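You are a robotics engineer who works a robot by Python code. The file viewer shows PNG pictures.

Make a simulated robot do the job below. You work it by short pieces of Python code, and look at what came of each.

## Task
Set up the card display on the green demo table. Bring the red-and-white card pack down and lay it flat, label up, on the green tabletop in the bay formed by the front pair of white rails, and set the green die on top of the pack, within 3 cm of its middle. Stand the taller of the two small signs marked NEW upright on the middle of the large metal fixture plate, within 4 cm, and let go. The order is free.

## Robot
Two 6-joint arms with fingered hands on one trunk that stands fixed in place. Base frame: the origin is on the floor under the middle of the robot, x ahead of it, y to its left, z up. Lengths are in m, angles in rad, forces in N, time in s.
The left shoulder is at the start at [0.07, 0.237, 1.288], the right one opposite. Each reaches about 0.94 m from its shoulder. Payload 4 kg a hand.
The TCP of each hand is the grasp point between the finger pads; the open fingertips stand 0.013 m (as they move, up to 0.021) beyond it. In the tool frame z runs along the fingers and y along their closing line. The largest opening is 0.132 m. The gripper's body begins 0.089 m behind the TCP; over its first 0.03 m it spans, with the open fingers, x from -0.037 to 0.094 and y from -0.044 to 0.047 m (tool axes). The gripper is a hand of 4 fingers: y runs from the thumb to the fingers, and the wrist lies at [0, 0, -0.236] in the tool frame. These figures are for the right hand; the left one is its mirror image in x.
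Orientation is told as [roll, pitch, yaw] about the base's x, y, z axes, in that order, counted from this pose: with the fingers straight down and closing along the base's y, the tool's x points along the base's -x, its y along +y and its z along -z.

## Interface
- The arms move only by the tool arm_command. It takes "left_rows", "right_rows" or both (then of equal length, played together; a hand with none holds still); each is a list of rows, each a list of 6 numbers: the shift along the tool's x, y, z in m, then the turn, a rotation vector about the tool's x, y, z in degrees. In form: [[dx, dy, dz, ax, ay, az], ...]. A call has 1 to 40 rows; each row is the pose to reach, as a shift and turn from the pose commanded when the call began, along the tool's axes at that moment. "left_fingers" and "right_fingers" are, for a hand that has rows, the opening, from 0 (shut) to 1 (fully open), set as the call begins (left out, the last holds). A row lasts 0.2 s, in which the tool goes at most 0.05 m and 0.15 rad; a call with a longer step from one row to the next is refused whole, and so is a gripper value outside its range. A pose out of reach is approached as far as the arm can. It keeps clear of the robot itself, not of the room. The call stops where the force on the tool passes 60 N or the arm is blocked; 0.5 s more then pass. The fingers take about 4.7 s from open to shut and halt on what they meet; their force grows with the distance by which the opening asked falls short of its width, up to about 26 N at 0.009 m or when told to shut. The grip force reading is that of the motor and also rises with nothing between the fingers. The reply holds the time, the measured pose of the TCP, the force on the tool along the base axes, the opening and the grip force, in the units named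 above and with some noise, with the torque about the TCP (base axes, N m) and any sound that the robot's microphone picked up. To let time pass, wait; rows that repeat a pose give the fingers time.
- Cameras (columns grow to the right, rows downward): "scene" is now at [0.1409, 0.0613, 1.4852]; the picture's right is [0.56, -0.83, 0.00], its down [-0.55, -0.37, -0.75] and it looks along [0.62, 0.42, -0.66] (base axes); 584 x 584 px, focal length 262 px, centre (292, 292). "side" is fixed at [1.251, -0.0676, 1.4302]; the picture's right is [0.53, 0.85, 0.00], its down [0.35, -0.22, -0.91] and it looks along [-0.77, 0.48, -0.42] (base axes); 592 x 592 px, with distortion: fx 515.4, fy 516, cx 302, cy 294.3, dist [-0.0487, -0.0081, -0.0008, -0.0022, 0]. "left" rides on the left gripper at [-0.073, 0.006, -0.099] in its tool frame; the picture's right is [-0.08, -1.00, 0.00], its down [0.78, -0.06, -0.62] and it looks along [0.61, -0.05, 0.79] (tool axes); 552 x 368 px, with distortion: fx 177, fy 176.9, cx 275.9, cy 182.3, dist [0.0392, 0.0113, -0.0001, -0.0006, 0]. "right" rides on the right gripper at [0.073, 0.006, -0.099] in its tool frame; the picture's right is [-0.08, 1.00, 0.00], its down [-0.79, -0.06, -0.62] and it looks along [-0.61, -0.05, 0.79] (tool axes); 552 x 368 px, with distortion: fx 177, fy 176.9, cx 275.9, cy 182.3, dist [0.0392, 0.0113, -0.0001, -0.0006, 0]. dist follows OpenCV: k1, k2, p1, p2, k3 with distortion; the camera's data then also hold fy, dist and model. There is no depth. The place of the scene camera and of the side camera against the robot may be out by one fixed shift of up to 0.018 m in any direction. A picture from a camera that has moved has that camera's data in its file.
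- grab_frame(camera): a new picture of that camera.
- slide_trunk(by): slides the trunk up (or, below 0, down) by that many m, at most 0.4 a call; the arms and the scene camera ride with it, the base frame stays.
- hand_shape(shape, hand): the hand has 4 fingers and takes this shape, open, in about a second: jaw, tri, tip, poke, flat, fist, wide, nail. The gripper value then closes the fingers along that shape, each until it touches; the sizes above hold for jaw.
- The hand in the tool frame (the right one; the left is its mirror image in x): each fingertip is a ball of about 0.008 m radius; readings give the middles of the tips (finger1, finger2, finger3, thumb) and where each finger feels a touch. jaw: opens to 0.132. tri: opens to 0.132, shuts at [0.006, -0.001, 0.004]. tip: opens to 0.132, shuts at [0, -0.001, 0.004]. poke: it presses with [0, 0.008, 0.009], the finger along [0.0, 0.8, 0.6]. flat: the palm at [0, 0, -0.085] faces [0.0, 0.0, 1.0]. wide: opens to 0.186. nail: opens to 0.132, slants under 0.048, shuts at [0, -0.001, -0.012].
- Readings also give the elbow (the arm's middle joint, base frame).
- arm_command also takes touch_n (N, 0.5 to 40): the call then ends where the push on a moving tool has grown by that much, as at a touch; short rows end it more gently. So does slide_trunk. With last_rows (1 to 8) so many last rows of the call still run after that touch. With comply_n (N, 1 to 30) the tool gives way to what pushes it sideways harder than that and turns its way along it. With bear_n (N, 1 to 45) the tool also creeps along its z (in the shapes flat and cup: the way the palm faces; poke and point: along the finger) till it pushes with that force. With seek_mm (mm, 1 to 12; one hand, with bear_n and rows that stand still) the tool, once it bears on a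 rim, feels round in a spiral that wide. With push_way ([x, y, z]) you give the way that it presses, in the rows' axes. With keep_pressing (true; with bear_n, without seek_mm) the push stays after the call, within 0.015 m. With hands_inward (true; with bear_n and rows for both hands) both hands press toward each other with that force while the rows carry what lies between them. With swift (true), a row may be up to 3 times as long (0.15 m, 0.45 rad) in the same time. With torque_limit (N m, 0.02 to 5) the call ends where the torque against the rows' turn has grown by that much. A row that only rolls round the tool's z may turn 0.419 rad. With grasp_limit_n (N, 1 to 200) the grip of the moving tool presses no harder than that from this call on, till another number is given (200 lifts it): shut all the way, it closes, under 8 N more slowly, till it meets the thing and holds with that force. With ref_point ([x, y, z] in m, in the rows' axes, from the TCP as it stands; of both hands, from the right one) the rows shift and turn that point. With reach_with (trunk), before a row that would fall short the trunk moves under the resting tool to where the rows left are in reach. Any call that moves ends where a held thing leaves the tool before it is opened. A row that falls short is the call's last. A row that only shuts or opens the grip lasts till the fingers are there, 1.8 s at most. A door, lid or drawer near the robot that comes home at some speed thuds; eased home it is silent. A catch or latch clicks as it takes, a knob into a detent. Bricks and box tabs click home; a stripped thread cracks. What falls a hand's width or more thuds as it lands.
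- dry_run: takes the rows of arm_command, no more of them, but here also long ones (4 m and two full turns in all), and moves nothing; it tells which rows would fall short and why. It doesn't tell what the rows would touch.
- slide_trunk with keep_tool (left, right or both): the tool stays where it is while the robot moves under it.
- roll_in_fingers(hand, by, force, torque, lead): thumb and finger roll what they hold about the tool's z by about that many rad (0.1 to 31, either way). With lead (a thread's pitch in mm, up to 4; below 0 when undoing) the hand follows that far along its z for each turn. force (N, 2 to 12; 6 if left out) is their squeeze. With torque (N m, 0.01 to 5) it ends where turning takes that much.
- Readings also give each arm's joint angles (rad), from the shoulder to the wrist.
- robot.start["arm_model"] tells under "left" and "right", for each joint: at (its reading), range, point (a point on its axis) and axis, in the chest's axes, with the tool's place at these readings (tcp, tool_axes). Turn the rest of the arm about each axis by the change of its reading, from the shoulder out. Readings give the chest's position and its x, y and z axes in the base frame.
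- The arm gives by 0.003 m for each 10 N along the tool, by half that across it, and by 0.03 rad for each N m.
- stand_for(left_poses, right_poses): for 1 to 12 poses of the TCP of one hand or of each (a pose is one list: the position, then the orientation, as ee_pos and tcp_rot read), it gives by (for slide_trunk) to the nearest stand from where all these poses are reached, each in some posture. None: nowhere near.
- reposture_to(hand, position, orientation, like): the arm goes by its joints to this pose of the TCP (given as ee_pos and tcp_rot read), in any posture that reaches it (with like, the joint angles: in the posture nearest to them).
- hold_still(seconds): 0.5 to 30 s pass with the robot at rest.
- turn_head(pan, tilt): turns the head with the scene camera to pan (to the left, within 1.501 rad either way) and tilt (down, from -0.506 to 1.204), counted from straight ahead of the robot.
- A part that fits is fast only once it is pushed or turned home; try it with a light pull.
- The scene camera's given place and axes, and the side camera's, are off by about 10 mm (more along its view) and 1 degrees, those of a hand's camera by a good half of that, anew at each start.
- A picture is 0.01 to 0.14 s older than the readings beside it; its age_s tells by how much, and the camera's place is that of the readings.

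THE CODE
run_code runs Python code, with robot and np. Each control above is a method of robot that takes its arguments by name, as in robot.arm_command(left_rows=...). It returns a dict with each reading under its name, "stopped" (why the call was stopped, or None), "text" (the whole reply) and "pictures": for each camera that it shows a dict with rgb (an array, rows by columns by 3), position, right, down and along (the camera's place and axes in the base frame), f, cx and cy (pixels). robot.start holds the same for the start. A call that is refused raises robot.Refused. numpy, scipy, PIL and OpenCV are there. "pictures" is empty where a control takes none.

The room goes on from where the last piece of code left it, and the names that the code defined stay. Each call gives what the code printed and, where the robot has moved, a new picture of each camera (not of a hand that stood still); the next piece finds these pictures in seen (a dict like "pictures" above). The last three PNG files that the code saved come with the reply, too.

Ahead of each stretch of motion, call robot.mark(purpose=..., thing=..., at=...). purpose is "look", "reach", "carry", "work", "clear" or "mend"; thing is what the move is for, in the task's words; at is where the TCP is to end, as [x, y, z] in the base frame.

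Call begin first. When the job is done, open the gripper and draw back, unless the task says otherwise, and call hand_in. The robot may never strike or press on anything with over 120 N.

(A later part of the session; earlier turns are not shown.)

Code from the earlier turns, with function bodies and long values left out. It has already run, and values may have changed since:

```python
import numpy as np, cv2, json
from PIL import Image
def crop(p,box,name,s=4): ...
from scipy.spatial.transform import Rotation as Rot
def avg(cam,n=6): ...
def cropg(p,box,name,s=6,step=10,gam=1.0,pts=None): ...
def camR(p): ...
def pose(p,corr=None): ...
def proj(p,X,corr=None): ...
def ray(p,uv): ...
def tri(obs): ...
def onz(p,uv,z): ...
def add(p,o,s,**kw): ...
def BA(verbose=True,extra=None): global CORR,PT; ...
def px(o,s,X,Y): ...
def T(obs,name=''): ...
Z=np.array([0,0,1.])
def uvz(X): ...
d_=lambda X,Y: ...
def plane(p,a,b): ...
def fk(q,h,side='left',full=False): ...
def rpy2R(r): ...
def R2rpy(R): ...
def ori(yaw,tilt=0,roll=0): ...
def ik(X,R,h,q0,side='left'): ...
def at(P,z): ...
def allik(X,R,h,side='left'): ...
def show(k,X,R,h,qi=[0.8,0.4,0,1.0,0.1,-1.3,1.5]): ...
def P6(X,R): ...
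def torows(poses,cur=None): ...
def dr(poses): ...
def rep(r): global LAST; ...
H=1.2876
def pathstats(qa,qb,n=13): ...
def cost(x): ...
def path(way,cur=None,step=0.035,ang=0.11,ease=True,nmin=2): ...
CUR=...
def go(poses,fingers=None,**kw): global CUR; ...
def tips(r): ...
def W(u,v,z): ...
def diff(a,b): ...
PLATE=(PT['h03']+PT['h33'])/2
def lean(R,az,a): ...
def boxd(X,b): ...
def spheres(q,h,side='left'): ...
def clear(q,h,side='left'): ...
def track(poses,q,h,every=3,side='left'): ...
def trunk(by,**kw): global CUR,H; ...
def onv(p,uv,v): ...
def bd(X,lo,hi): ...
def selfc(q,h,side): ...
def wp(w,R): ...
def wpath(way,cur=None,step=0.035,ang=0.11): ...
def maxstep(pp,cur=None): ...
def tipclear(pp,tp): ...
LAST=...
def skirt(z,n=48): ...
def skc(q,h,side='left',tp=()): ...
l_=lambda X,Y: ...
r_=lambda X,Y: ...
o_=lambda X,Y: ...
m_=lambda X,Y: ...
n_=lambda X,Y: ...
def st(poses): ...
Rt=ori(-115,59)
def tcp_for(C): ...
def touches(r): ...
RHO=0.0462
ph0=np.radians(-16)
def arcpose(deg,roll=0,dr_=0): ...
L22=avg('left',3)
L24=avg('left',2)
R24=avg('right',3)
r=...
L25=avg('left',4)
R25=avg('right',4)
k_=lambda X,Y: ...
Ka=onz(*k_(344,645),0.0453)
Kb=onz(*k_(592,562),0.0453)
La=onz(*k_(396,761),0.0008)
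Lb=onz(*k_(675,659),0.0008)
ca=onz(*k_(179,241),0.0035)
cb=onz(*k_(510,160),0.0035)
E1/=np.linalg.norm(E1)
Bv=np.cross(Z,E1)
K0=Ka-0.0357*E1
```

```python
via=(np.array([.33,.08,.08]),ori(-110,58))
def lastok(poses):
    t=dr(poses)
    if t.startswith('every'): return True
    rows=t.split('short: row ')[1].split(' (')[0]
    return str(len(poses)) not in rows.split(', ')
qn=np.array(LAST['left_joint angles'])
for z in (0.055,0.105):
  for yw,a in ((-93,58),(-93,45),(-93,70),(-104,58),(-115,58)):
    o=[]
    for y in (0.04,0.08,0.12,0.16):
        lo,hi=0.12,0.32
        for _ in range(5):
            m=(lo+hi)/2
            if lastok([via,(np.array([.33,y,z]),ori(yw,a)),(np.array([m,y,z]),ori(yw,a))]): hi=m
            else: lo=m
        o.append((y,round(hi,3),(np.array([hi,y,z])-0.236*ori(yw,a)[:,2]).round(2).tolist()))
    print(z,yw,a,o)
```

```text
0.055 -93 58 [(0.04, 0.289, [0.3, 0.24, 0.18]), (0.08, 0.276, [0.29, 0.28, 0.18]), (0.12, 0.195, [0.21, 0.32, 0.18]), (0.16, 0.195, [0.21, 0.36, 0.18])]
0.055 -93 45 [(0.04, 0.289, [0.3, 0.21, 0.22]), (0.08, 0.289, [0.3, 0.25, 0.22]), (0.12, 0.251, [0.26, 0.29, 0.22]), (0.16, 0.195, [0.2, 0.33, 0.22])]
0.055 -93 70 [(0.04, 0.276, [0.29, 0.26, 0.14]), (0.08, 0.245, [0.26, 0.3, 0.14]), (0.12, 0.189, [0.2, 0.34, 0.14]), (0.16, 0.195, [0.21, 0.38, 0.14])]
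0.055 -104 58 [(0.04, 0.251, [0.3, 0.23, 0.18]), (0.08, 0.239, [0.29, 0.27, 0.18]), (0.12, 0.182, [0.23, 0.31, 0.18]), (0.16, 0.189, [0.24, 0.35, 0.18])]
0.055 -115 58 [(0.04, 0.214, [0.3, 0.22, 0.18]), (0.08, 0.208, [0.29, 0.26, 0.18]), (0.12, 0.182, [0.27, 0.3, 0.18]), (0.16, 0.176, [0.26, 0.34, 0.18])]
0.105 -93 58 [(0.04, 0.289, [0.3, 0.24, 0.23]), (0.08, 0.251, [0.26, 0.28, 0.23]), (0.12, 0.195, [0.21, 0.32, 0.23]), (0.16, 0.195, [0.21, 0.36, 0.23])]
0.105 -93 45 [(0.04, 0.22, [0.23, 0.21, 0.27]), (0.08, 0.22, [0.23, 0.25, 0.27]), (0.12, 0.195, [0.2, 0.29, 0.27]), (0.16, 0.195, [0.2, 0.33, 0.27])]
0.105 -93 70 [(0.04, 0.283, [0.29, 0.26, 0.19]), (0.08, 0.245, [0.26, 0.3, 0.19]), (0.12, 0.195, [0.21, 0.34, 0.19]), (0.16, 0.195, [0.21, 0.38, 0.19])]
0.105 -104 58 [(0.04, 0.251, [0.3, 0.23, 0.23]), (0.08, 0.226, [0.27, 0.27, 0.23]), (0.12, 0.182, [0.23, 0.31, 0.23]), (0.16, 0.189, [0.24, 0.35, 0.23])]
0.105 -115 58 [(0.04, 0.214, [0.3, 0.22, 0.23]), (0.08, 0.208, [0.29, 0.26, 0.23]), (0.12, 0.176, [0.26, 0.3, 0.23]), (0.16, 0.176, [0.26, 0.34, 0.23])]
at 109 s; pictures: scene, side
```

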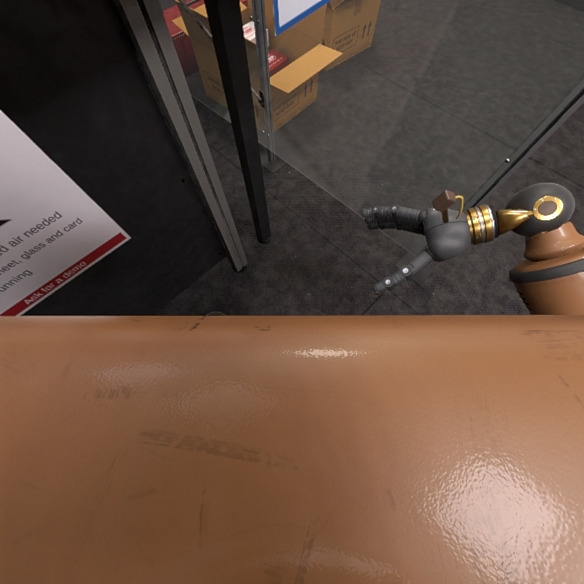

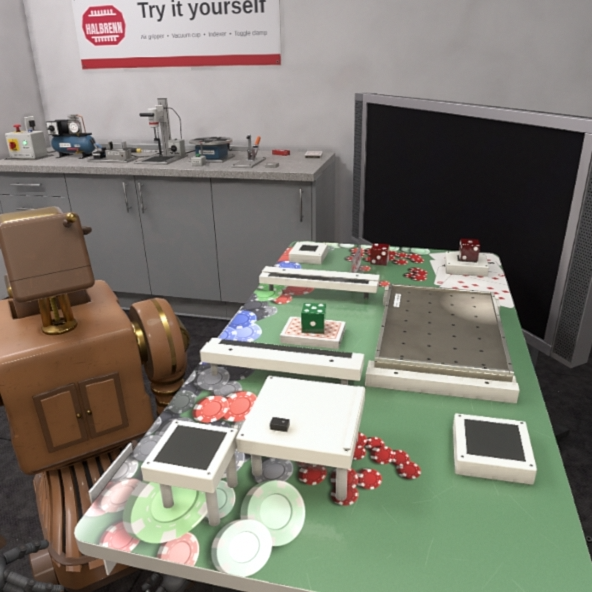

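```python
Rt=ori(-110,58); TH=np.array([0,-0.0225,0.0035])
g=np.radians(25); Cst=K0+0.0007*Bv+0.002*E1+0.0083*(-np.sin(g)*Bv+np.cos(g)*Z)
T0=Cst-Rt@TH; print(T0)
CUR[0]=CUR[0]+np.array([.0005,-.0003,.0004])
app=path([(T0+0.009*Z-0.002*Bv,Rt)],step=0.008,ease=False)+[(T0+0.004*Z-0.001*Bv,Rt),(T0+0.0015*Z,Rt),(T0,Rt)]
degs=[-14,-10,-5,0,5,10,15,20,25,30,35,40,45,50,54,58,62,66,70,73]
arc=[arcpose(d,np.interp(d,[30,70],[0,5]),np.interp(d,[0,40,70],[0,-0.001,-0.0015])) for d in degs]
t=st(app+arc); print(t,len(app+arc),arc[-1][0])
SG=K0+0.0361*Bv; 
for a in (42,45,48): print(a,[st([arc[-1],(at(SG,0.07)+0.07*Bv+0.03*E1,ori(-100,55)),(at(SG,z)+0.035*Bv+0.01*Z,ori(-92.5,a)),(at(SG,z)+0.003*Bv,ori(-92.5,a))]) for z in (0.1,0.108)])
if t=='OK':
    robot.mark(purpose='mend',thing='the fallen taller NEW sign',at=[float(v) for v in arc[-1][0]])
    r=go(app+arc); print(touches(r))
    L26=avg('left',3); R26=avg('right',3)
    cropg(R26,(180,120,290,230),'b.png',8,gam=0.7)
```

```text
[0.24031067 0.03344423 0.05467707]
OK 26 [0.24231401 0.08792463 0.02499882]
42 ['OK', 'OK']
45 ['body:0.012/T0.05', 'OK']
48 ['body:0.015/T0.05', 'body:0.007/T0.05']
stopped None | t 114.8
   left_ee_pos [0.2424, 0.0875, 0.0253]
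   left_tcp_rot [0.137, -1.001, -2.087]
   left_contact_force [-0.3, 0.5, -0.1]
   left_wrist_torque [0.0, 0.02, 0.0]
   left_gripper_width 0.0241
   left_grasp_force 0.1
   left_shape tip
   left_fingertips [[-0.0226, 0.1025, -0.012], [0.0004, 0.0197, 0.0052], [0.0231, 0.1005, -0.0101], [-0.0006, -0.0208, 0.0025]]
   left_joint angles [-0.051, 0.065, 0.0, 0.873, 0.983, -1.454, -0.915]
   left_elbow [0.0837, 0.2611, 0.4076]
   left joints allow a turn about the tool's z of [2.094, -3.84]
   chest position [0.0009, -0.001, 0.7649]
   aim [0.2423 0.0879 0.025 ] [ 0.139 -1.006 -2.083]
[None, None, None, None]
at 115 s; pictures: scene, left, side, b.png
```

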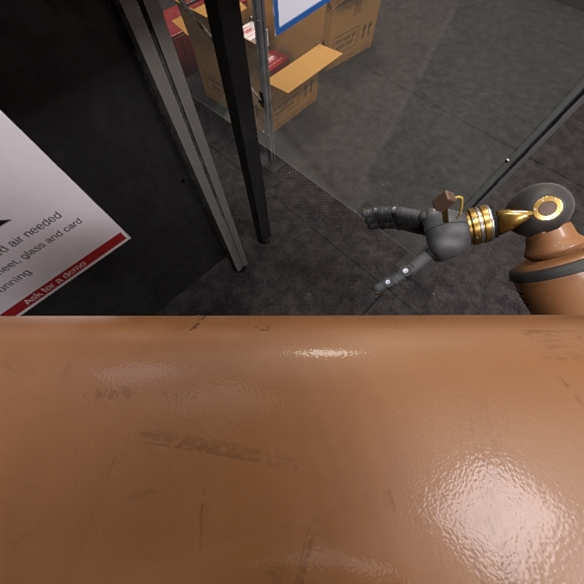

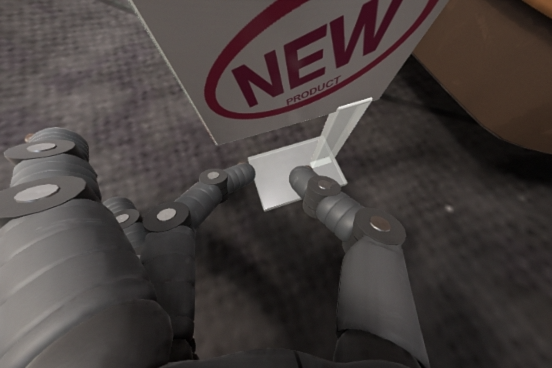

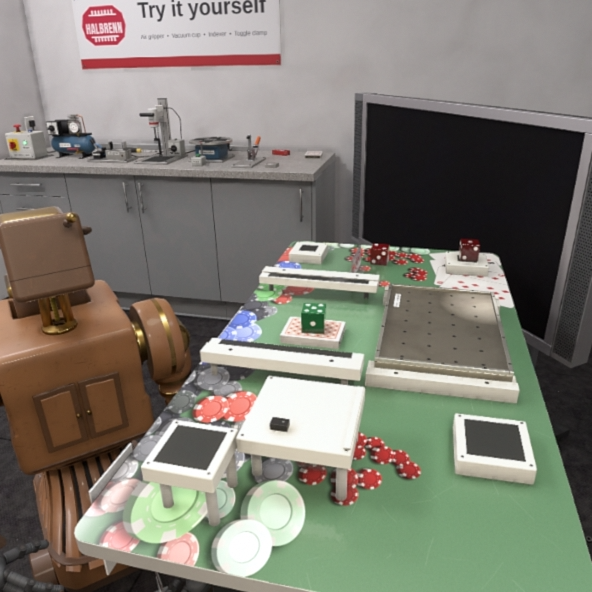

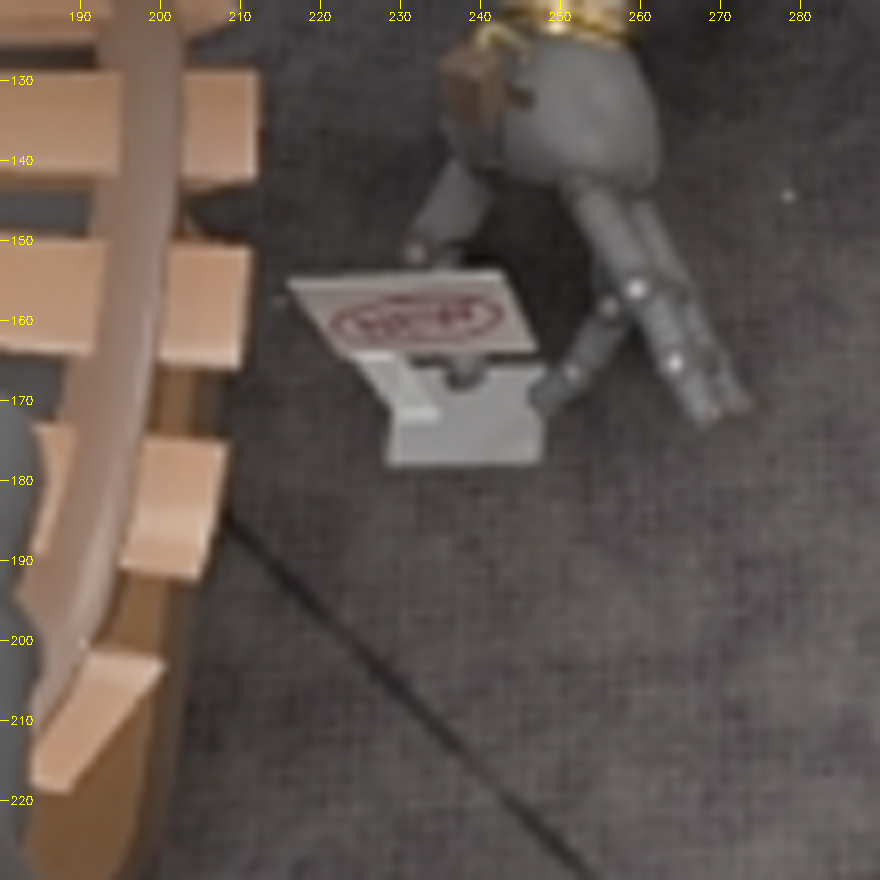

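```python
cropg(L26,(200,80,400,230),'c.png',5,gam=0.7)
f=[onz(L26,q,0.0047) for q in ((248.3,157.3),(264.2,209.8),(346.7,182.8))]; print(f)
E1=f[1]-f[2];E1/=np.linalg.norm(E1);Bv=np.cross(Z,E1); SG=at((f[0]+f[2])/2,0); ywS=np.degrees(np.arctan2(-Bv[1],-Bv[0])); print(SG,ywS,onz(L26,(217,143.5),0.069))
Rg=ori(ywS+0.6,43)
GG=at(SG,0.105)-Rg@np.array([0,-0.001,0.004])-0.001*Bv
pp=path([(CUR[0]+0.035*Bv+0.012*Z+0.005*E1,ori(-108,57)),(at(SG,0.085)+0.05*Bv+0.03*E1,ori(-100,48)),(GG+0.026*Bv+0.004*Z,Rg)],step=0.012,ang=0.05)
t=st(pp+[(GG,Rg)]); print(t,len(pp))
if t=='OK':
    robot.mark(purpose='reach',thing='the taller NEW sign',at=[float(v) for v in GG])
    r=go(pp,fingers=0.75)
    L27=avg('left',4); R27=avg('right',3)
    card=np.array([at(SG,z)+s*0.041*E1 for z in (0.069,0.125) for s in (-1,1)])
    cropg(L27,(150,60,400,260),'a.png',5,gam=0.6,pts=proj(L27,np.vstack([card,tips(r)])))
    cropg(R27,(180,100,290,210),'b.png',8,gam=0.7,pts=proj(R27,np.vstack([card,tips(r)])))
```

```text
[array([0.25246281, 0.05672276, 0.0047    ]), array([0.25479788, 0.10321827, 0.0047    ]), array([0.18686738, 0.10602527, 0.0047    ])]
[0.2196651  0.08137402 0.        ] -92.36621707821904 [0.26459771 0.08160361 0.069     ]
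OK 14
stopped None | t 118.1
   left_ee_pos [0.2217, 0.1093, 0.1125]
   left_tcp_rot [0.005, -0.746, -1.606]
   left_contact_force [-0.4, 0.3, 0.6]
   left_wrist_torque [-0.01, 0.0, 0.0]
   left_gripper_width 0.0969
   left_grasp_force 0.1
   left_shape tip
   left_fingertips [[-0.0226, 0.1025, -0.012], [0.0004, 0.0569, 0.0065], [0.0231, 0.1005, -0.0101], [-0.0007, -0.0596, 0.0038]]
   left_joint angles [-0.522, 0.098, 0.0, 1.717, 0.871, -1.306, -0.278]
   left_elbow [-0.0801, 0.2744, 0.4412]
   left joints allow a turn about the tool's z of [1.047, -2.094]
   chest position [0.0008, -0.001, 0.7649]
   aim [0.2218 0.109  0.1119] [ 0.    -0.75  -1.602]
at 118 s; pictures: scene, left, side, c.png, a.png, b.png
```

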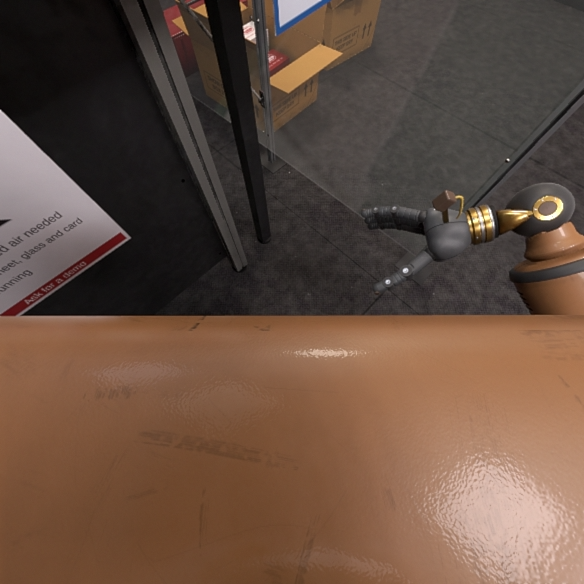

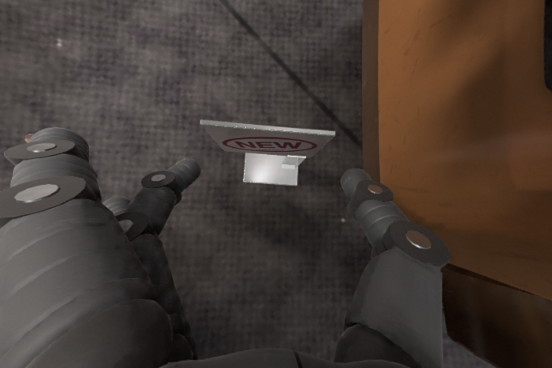

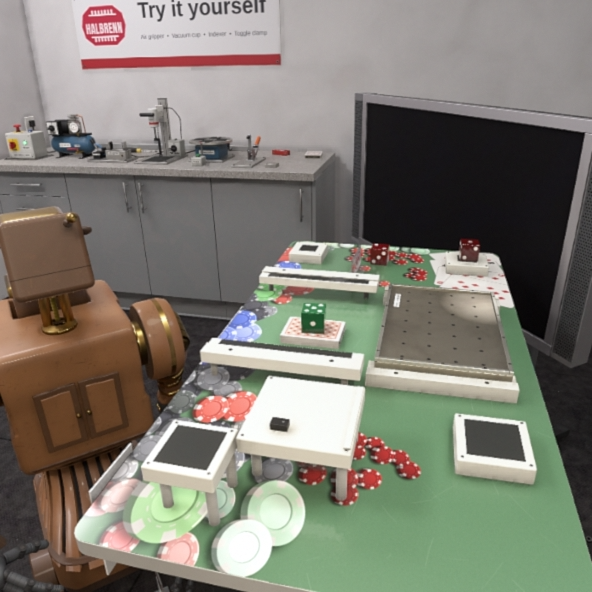

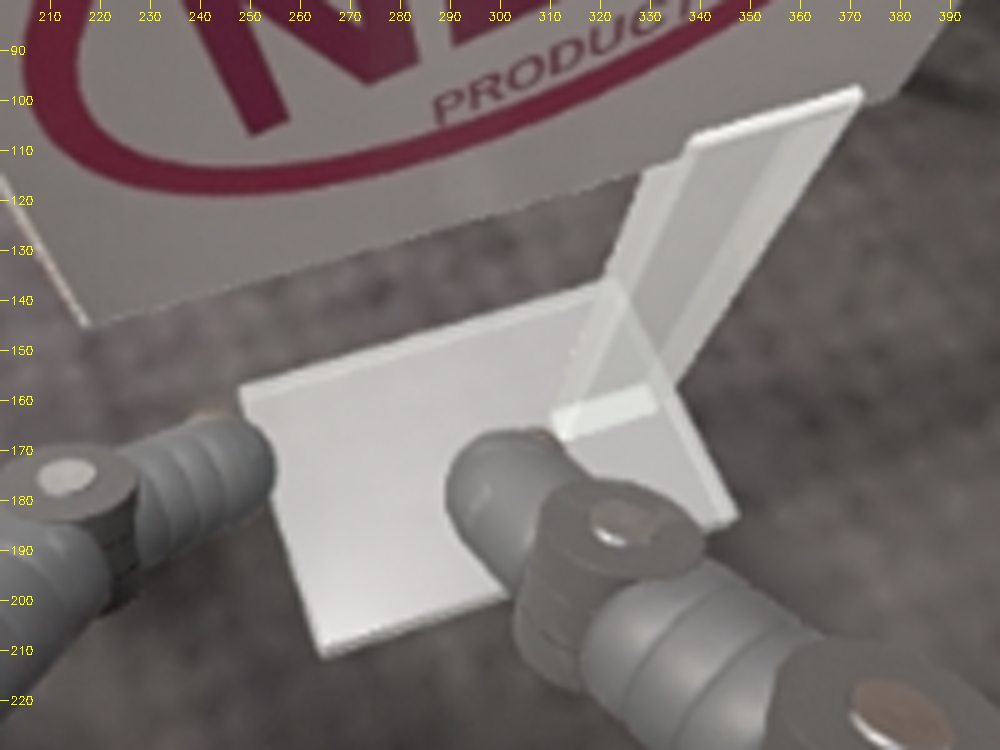

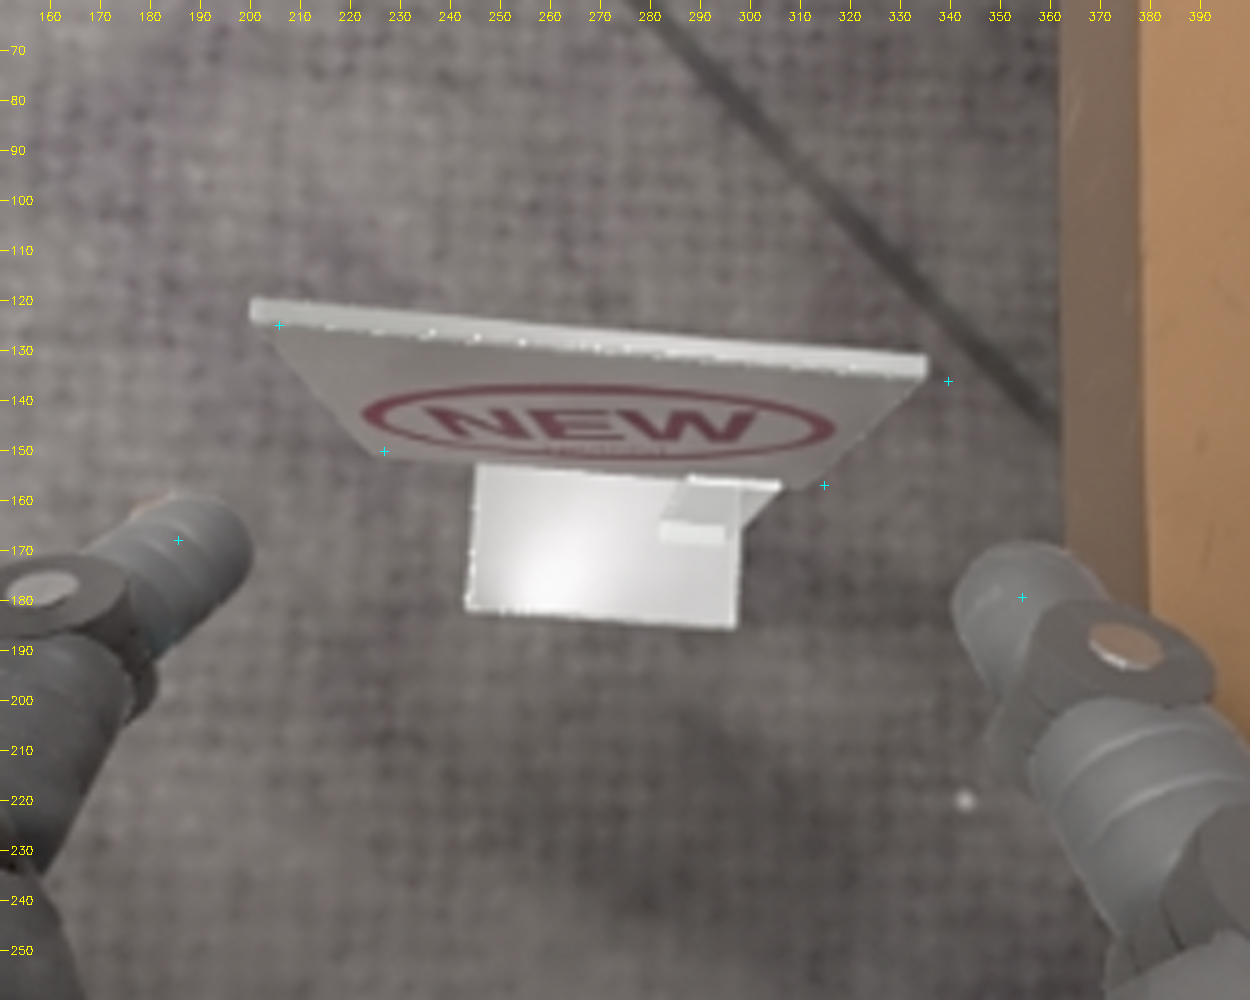

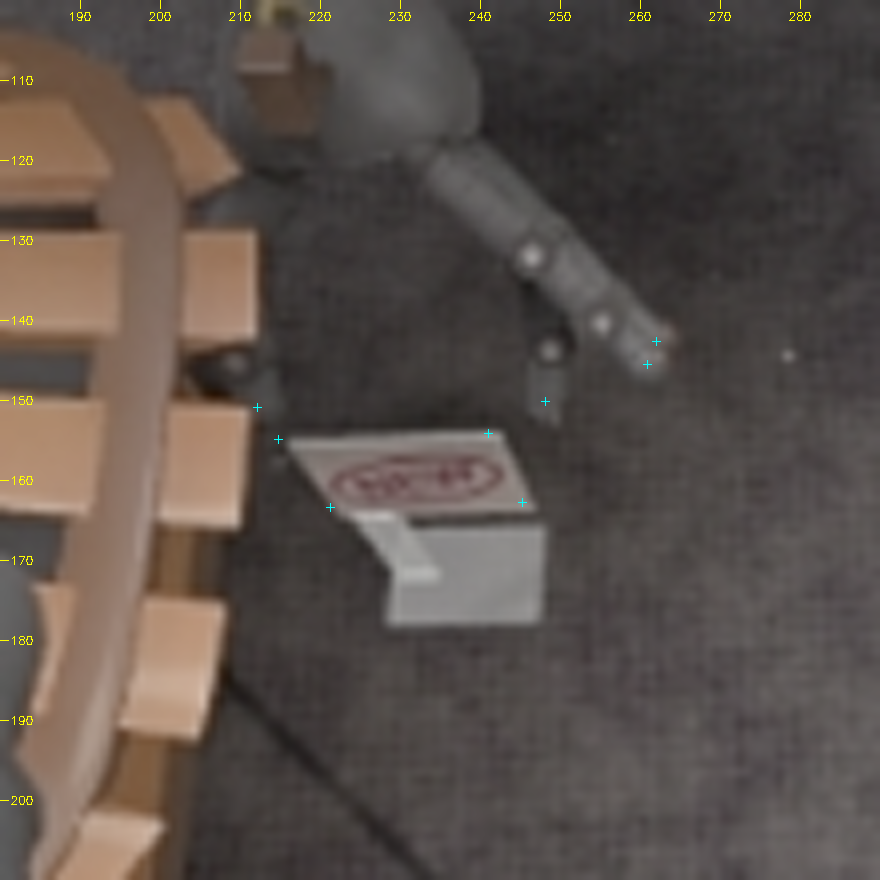

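```python
j_=lambda X,Y:(L27,px((150,60),5,X,Y))
co=onz(*j_(250,310),0.125); ci=onz(*j_(928,365),0.125); print(co,ci,np.linalg.norm(co-ci))
zt=tips(LAST)[[1,3],2]
bf=onz(*j_(196,553),zt[0]); bt=onz(*j_(1020,607),zt[1]); print(bf,bt,tips(LAST)[[1,3]])
E1=(co-ci)/np.linalg.norm(co-ci); Bv=np.cross(Z,E1); SG=at((co+ci)/2,0)
e=bf-bt; dyaw=np.degrees(np.arctan2(E1[1],E1[0])-np.arctan2(e[1],e[0])); print('dyaw',dyaw)
mid=((bf-0.008*E1)+(bt+0.0096*E1))/2
shift=at(SG,0.105)-0.0003*Bv-mid; print(shift)
Rg=Rot.from_rotvec([0,0,np.radians(dyaw)]).as_matrix()@CUR[1]; GG=CUR[0]+shift
pp=path([(GG,Rg)],step=0.009,ease=False)+[(GG,Rg)]
t=st(pp); print(t)
if t=='OK':
    r=go(pp[:-1],fingers=0.70)
    L28=avg('left',4)
    cropg(L28,(150,100,400,240),'a.png',5,gam=0.6,pts=proj(L28,np.vstack([at(co,.105),at(ci,.105),co,ci,tips(r)])))
```

```text
[0.26408352 0.07798964 0.125     ] [0.18116709 0.0811278  0.125     ] 0.08297578964099629
[0.27605089 0.10505227 0.10766385] [0.16236917 0.10958236 0.10996552] [[0.27845838 0.10337396 0.10766385]
 [0.16204067 0.10810366 0.10996552]]
dyaw 0.11451335784429133
[ 0.0026045  -0.02802813 -0.00381469]
OK
stopped None | t 119.3
   left_ee_pos [0.2245, 0.0816, 0.1079]
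   left_tcp_rot [0.004, -0.746, -1.607]
   left_contact_force [-0.4, -0.7, 0.3]
   left_wrist_torque [0.04, -0.04, -0.01]
   left_gripper_width 0.0896
   left_grasp_force 0.2
   left_shape tip
   left_fingertips [[-0.0225, 0.1021, -0.0114], [0.0005, 0.053, 0.0048], [0.0232, 0.1016, -0.0117], [0.0004, -0.0547, 0.0043]]
   left_joint angles [-0.506, 0.016, 0.0, 1.696, 0.792, -1.314, -0.29]
   left_elbow [-0.0773, 0.2411, 0.4382]
   left joints allow a turn about the tool's z of [1.222, -2.094]
   chest position [0.0007, -0.001, 0.7649]
   aim [0.2244 0.081  0.1081] [-0.   -0.75 -1.6 ]
at 119 s; pictures: scene, left, side, a.png
```

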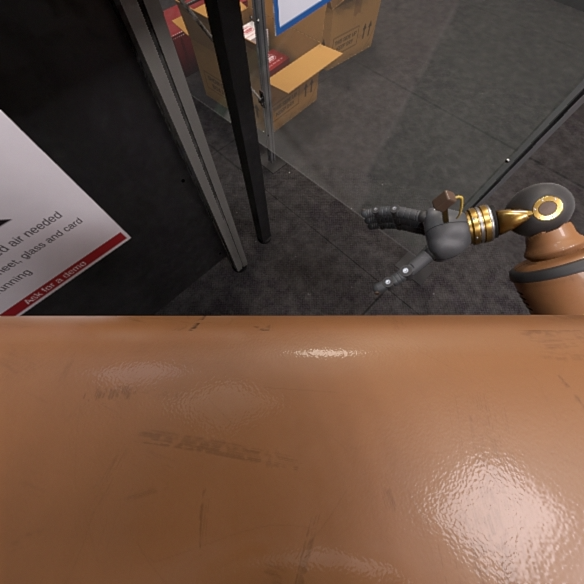

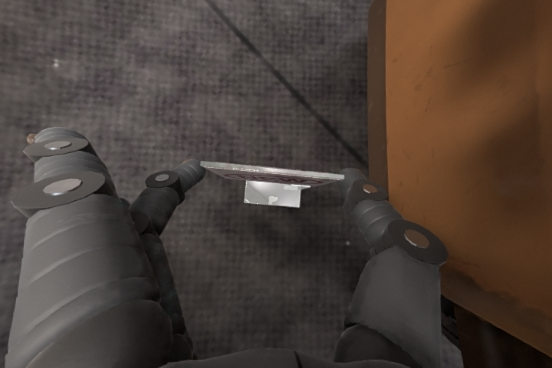

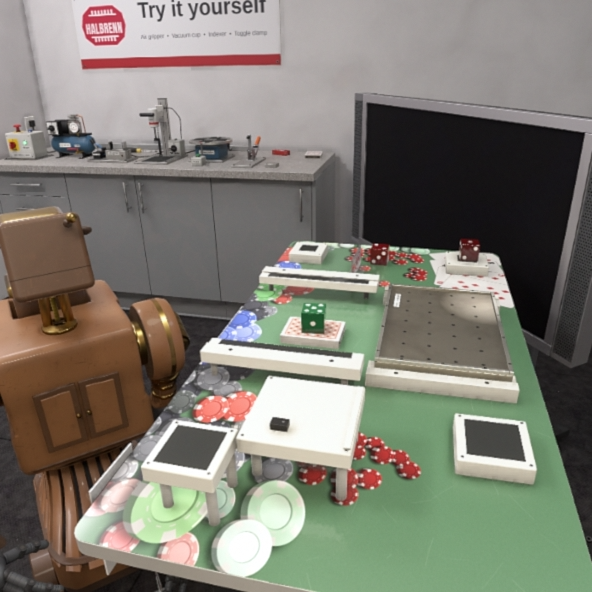

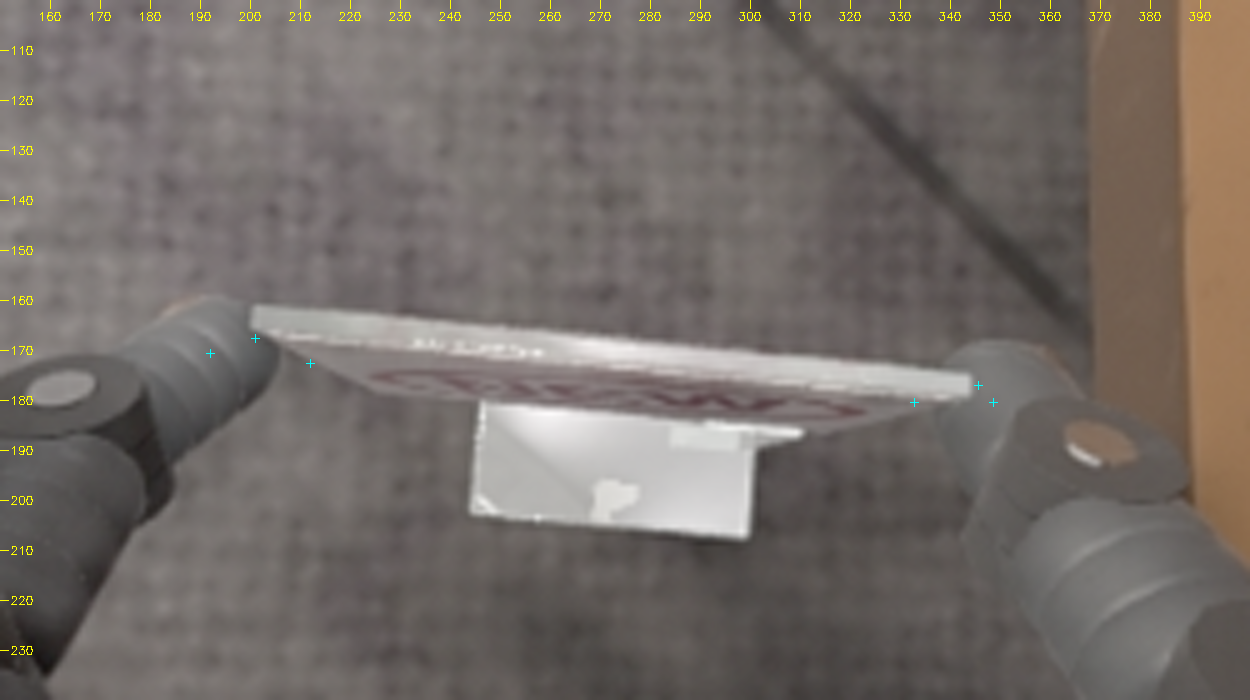

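```python
j_=lambda X,Y:(L28,px((150,100),5,X,Y))
co=onz(*j_(251,317),0.125); ci=onz(*j_(972,386),0.125); print(co,ci,np.linalg.norm(co-ci))
f=[onz(*j_(*q),0.0047) for q in ((471,514),(750,540))]; print('foot',f)
bf=onz(*j_(222,354),0.104); bt=onz(*j_(995,407),0.1055); print(bf,bt)
E1=(co-ci)/np.linalg.norm(co-ci); Bv=np.cross(Z,E1); SG=at((co+ci)/2,0)
print('foot edge to card',[(p-SG)@Bv for p in f])
e=bf-bt; dyaw=np.degrees(np.arctan2(E1[1],E1[0])-np.arctan2(e[1],e[0])); print('dyaw',dyaw)
mid=((bf-0.008*E1)+(bt+0.0096*E1))/2
shift=at(SG,mid[2])-0.0004*Bv-mid; print(shift)
Rg=Rot.from_rotvec([0,0,np.radians(dyaw)]).as_matrix()@CUR[1]; GG=CUR[0]+shift
if abs(dyaw)<3 and np.linalg.norm(shift)<0.005 and st([(GG,Rg)])=='OK':
    r=go([(GG,Rg)])
    r=go([(GG,Rg)]*3,fingers=0.585,grasp_limit_n=9)
    L29=avg('left',1); L29b=avg('left',4)
    a=cropg(L29,(150,130,400,220),'a.png',5,gam=0.6);b=cropg(L29b,(150,130,400,220),'a.png',5,gam=0.6)
    Image.fromarray(np.vstack([a,b])).save('a.png'); print(touches(r))
```

```text
[0.26466256 0.07566046 0.125     ] [0.18191046 0.08127977 0.125     ] 0.08294266600709331
foot [array([0.25425147, 0.10061867, 0.0047    ]), array([0.18496523, 0.10579472, 0.0047    ])]
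[0.27596226 0.0769339  0.104     ] [0.16999782 0.08160016 0.1055    ]
foot edge to card [np.float64(0.02419552116162544), np.float64(0.024665578857927046)]
dyaw -1.3632718589758472
[-0.00051879 -0.00114179  0.        ]
stopped None | t 119.8
   left_ee_pos [0.2228, 0.0799, 0.1083]
   left_tcp_rot [0.006, -0.746, -1.624]
   left_contact_force [0.7, -1.0, 0.5]
   left_wrist_torque [-0.02, 0.02, 0.01]
   left_gripper_width 0.0911
   left_grasp_force 0.0
   left_shape tip
   left_fingertips [[-0.0231, 0.0997, -0.0101], [0.0005, 0.053, 0.0048], [0.0232, 0.1016, -0.0117], [0.0004, -0.0547, 0.0043]]
   left_joint angles [-0.503, 0.012, 0.0, 1.698, 0.785, -1.328, -0.298]
   left_elbow [-0.0737, 0.2416, 0.4339]
   left joints allow a turn about the tool's z of [1.222, -2.094]
   chest position [0.0007, -0.0011, 0.7649]
   aim [0.2239 0.0799 0.1081] [-0.    -0.75  -1.623]
stopped None | t 121.7
   left_ee_pos [0.2226, 0.0798, 0.1082]
   left_tcp_rot [0.004, -0.746, -1.624]
   left_contact_force [-0.1, -0.2, -0.4]
   left_mean force [0.22, -0.08, 0.17]
   left_wrist_torque [0.03, 0.0, -0.02]
   left_gripper_width 0.078
   left_grasp_force 1.7
   left_shape tip
   left_fingertips [[-0.0233, 0.0947, -0.0057], [0.0004, 0.0464, 0.0052], [0.0232, 0.0898, -0.0031], [-0.0003, -0.0514, 0.0028]]
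   left_touch [None, [-0.0002, 0.0397, 0.005], None, [0.0009, -0.044, 0.0035]]
   left_joint angles [-0.503, 0.012, 0.0, 1.698, 0.785, -1.328, -0.298]
   left_elbow [-0.0737, 0.2416, 0.4339]
   left joints allow a turn about the tool's z of [1.222, -2.269]
   chest position [0.0007, -0.0011, 0.7649]
  * right_mean force [0.08, -0.03, 0.33]
   aim [0.2239 0.0799 0.1081] [-0.    -0.75  -1.623]
[None, array([0.2621, 0.0743, 0.1048]), None, array([0.1786, 0.0803, 0.1049])]
at 122 s; pictures: scene, left, side, a.png
```

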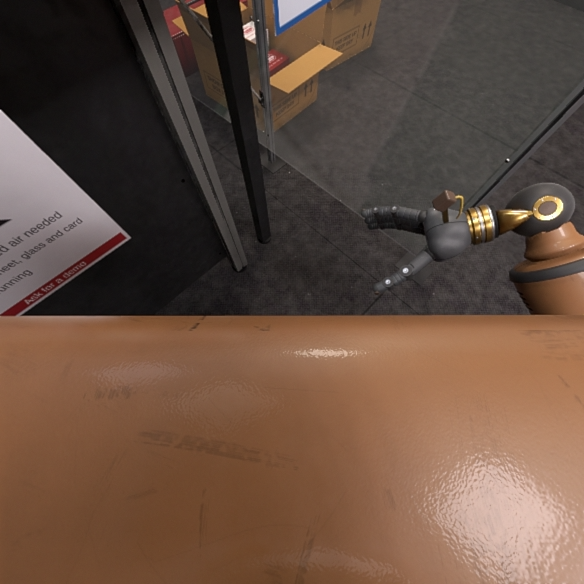

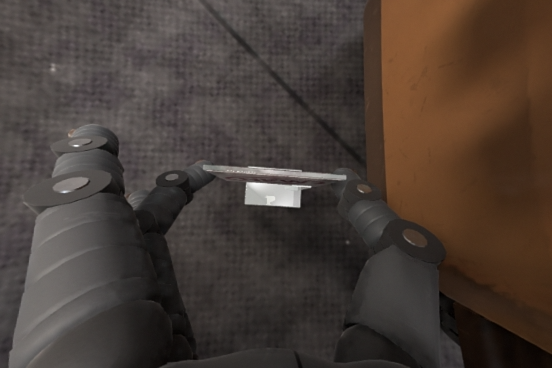

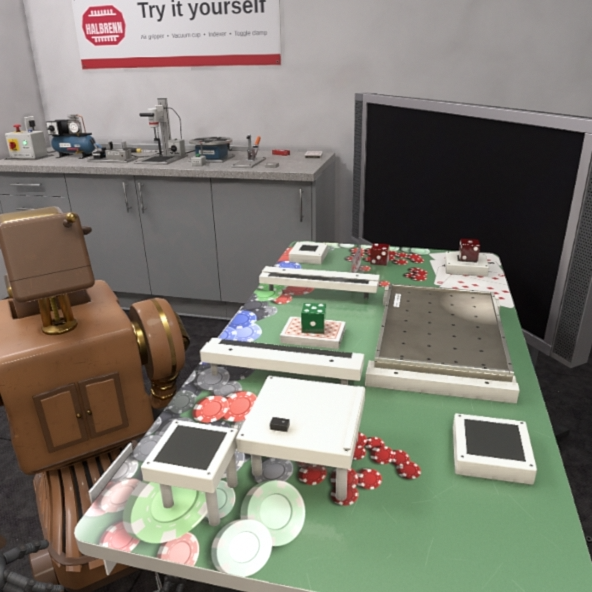

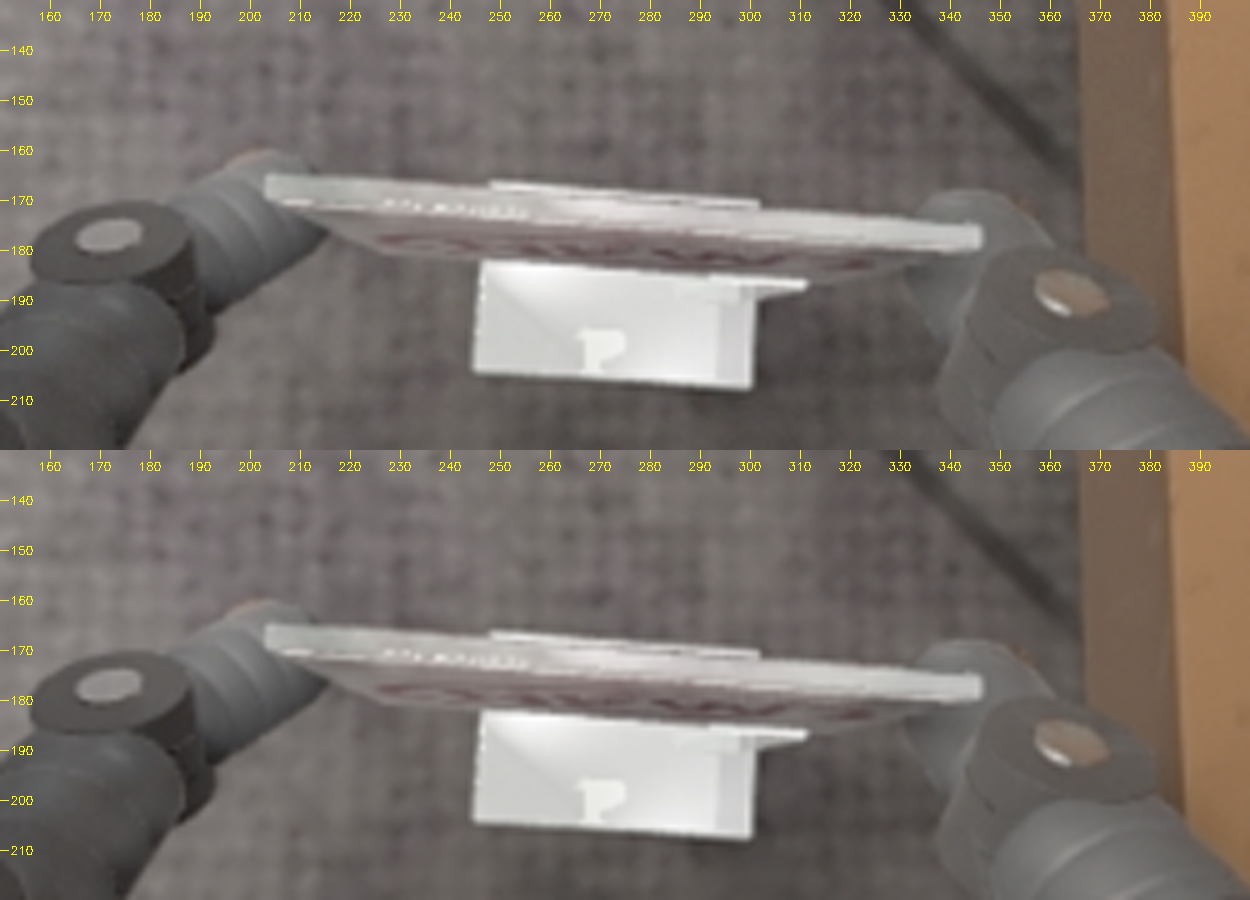

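```python
r=go([(GG,Rg)]*3,fingers=0.545,grasp_limit_n=9)
L30=avg('left',2); R30=r
OUT=(np.array([.335,.06,.12]),ori(-66,43))
pp=path([(GG+0.009*Z+0.003*E1,Rg),(np.array([.28,.072,.119]),ori(-84,43)),OUT],step=0.012,ang=0.05)
t=st(pp); qe,w=track(pp,np.array(LAST['left_joint angles']),H,0); print(t)
cs=[(skc(qe,h,tp=[[0,-.052,.004],[0,-.065,-.03],[0,-.058,-.06]]),clear(qe,h)) for h in np.linspace(H,1.44,35)]
print(min(c[0] for c in cs),min(c[1] for c in cs))
tc=r.get('left_touch')
if t=='OK' and tc and tc[1] is not None and tc[3] is not None and 5<r['left_grasp_force']<12 and r['left_gripper_width']>0.073:
    robot.mark(purpose='carry',thing='the taller NEW sign',at=[float(v) for v in at(PLATE,1.009)])
    r=go(pp)
L31=avg('left',1); L31b=avg('left',4)
Image.fromarray(np.vstack([cropg(x,(150,140,400,220),'a.png',5,gam=0.6) for x in (L30,L31,L31b)])).save('a.png'); print(touches(r))
```

```text
stopped None | t 122.8
   left_ee_pos [0.2227, 0.0798, 0.1083]
   left_tcp_rot [0.004, -0.746, -1.624]
   left_contact_force [-0.4, 0.4, 0.4]
   left_mean force [0.17, -0.02, 0.01]
   left_wrist_torque [0.02, 0.0, -0.01]
   left_gripper_width 0.0764
   left_grasp_force 8.7
   left_shape tip
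   left_fingertips [[-0.0228, 0.0833, 0.0014], [-0.0004, 0.0449, 0.0049], [0.023, 0.0815, 0.0033], [-0.0001, -0.0504, 0.0042]]
   left_touch [None, [0.0002, 0.0405, 0.0054], None, [0.0003, -0.0434, 0.0043]]
   left_joint angles [-0.503, 0.012, 0.0, 1.698, 0.785, -1.328, -0.298]
   left_elbow [-0.0737, 0.2416, 0.4339]
   left joints allow a turn about the tool's z of [1.222, -2.443]
   chest position [0.0007, -0.0011, 0.7649]
  * right_mean force [0.25, -0.05, 0.03]
   aim [0.2239 0.0799 0.1081] [-0.    -0.75  -1.623]
n 14 err 0.0 jump 0.03 margin 0.32 (np.float64(0.109), 'shoulder', 'poster')
OK
(0.008, 'fore') (np.float64(0.043), 'wrist', 'poster')
stopped None | t 126.1
   left_ee_pos [0.3344, 0.0591, 0.1221]
   left_tcp_rot [0.006, -0.751, -1.16]
   left_contact_force [-0.4, -0.1, -0.3]
   left_wrist_torque [0.02, -0.02, -0.03]
   left_gripper_width 0.0876
   left_grasp_force 9.2
   left_shape tip
   left_fingertips [[-0.0233, 0.0788, 0.0032], [0.0002, 0.0462, 0.0049], [0.0232, 0.0776, 0.0043], [-0.0001, -0.0504, 0.0042]]
   left_touch [None, [0.0011, 0.0398, 0.0044], None, [-0.0003, -0.0435, 0.0033]]
   left_joint angles [-0.421, -0.086, 0.0, 1.686, 0.71, -1.073, 0.075]
   left_elbow [-0.0467, 0.2041, 0.4291]
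   left joints allow a turn about the tool's z of [2.967, -2.793]
   chest position [0.0007, -0.0011, 0.7649]
   aim [0.335 0.06  0.12 ] [ 0.    -0.75  -1.152]
[None, array([0.3717, 0.0731, 0.1183]), None, array([0.2956, 0.0393, 0.1197])]
at 126 s; pictures: scene, left, side, a.png
```

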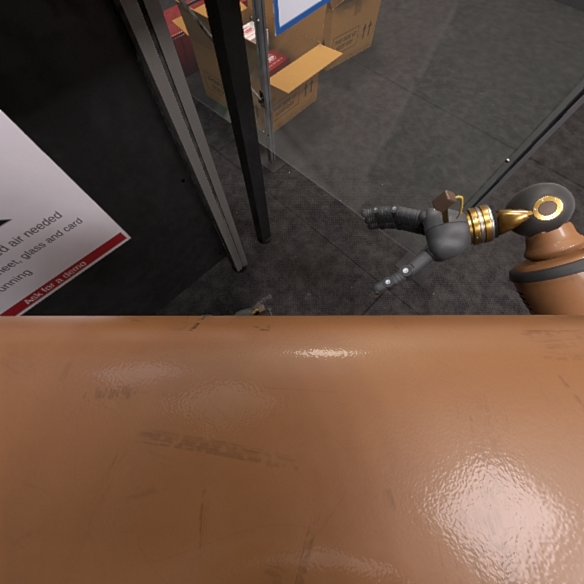

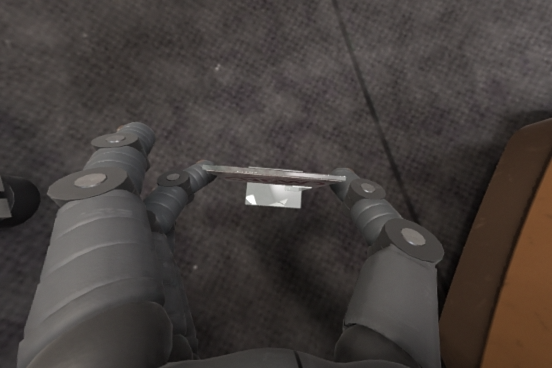

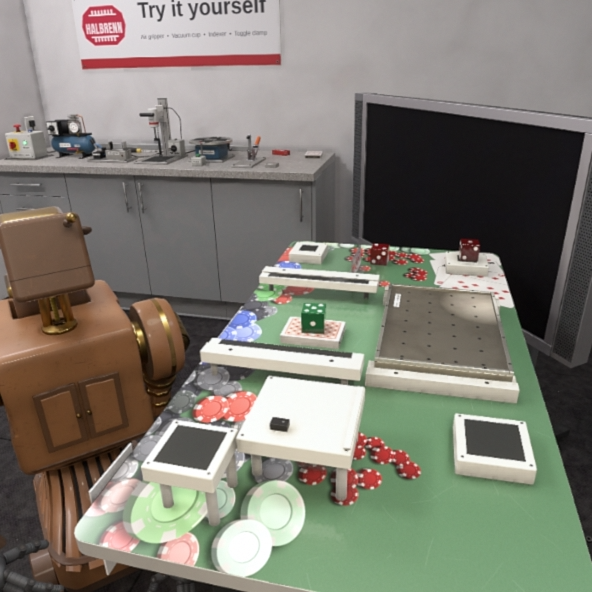

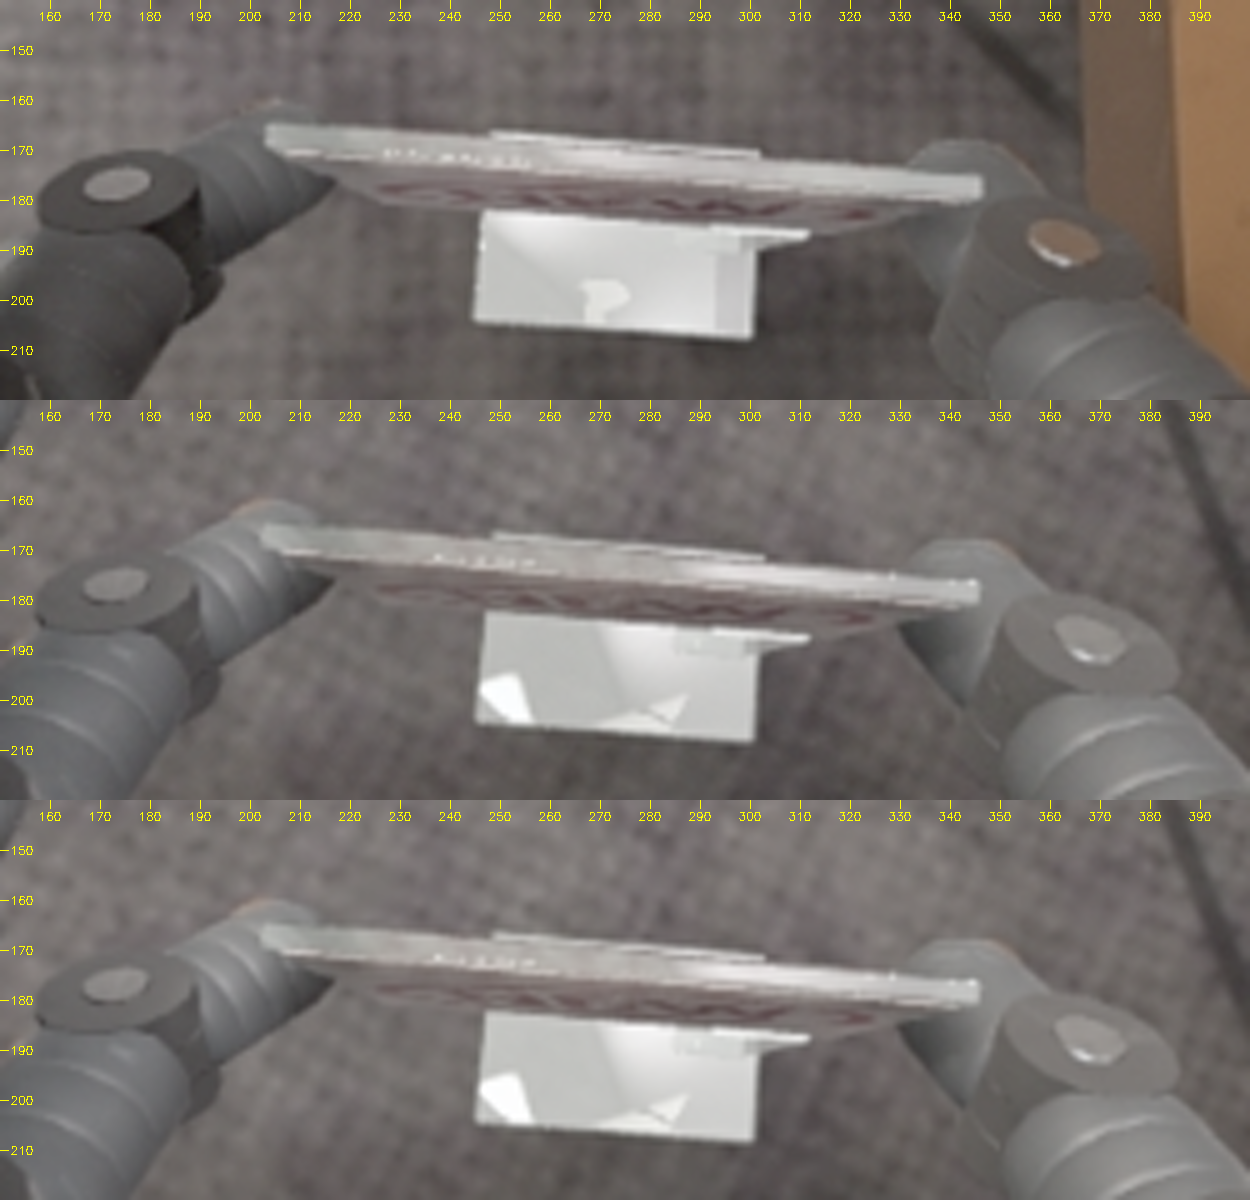

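```python
r=robot.hold_still(seconds=2.0); rep(r)
L32=avg('left',3)
Image.fromarray(np.vstack([cropg(x,(130,140,460,280),'a.png',3,gam=0.6) for x in (L30,L31b,L32)])).save('a.png')
```

```text
stopped None | t 128.1
   left_ee_pos [0.3344, 0.059, 0.1217]
   left_tcp_rot [0.006, -0.751, -1.16]
   left_contact_force [0.2, -0.4, -0.8]
   left_mean force [0.03, -0.1, -0.39]
   left_wrist_torque [0.0, -0.03, 0.01]
   left_gripper_width 0.0876
   left_grasp_force 9.3
   left_shape tip
   left_fingertips [[-0.0233, 0.0788, 0.0032], [0.0002, 0.0462, 0.0049], [0.0232, 0.0776, 0.0043], [-0.0001, -0.0504, 0.0042]]
   left_touch [None, [-0.001, 0.0406, 0.0044], None, [0.0002, -0.0428, 0.0043]]
   left_joint angles [-0.419, -0.086, 0.0, 1.684, 0.71, -1.073, 0.075]
   left_elbow [-0.0467, 0.2041, 0.4291]
   chest position [0.0007, -0.0011, 0.7649]
at 128 s; pictures: scene, side, a.png
```

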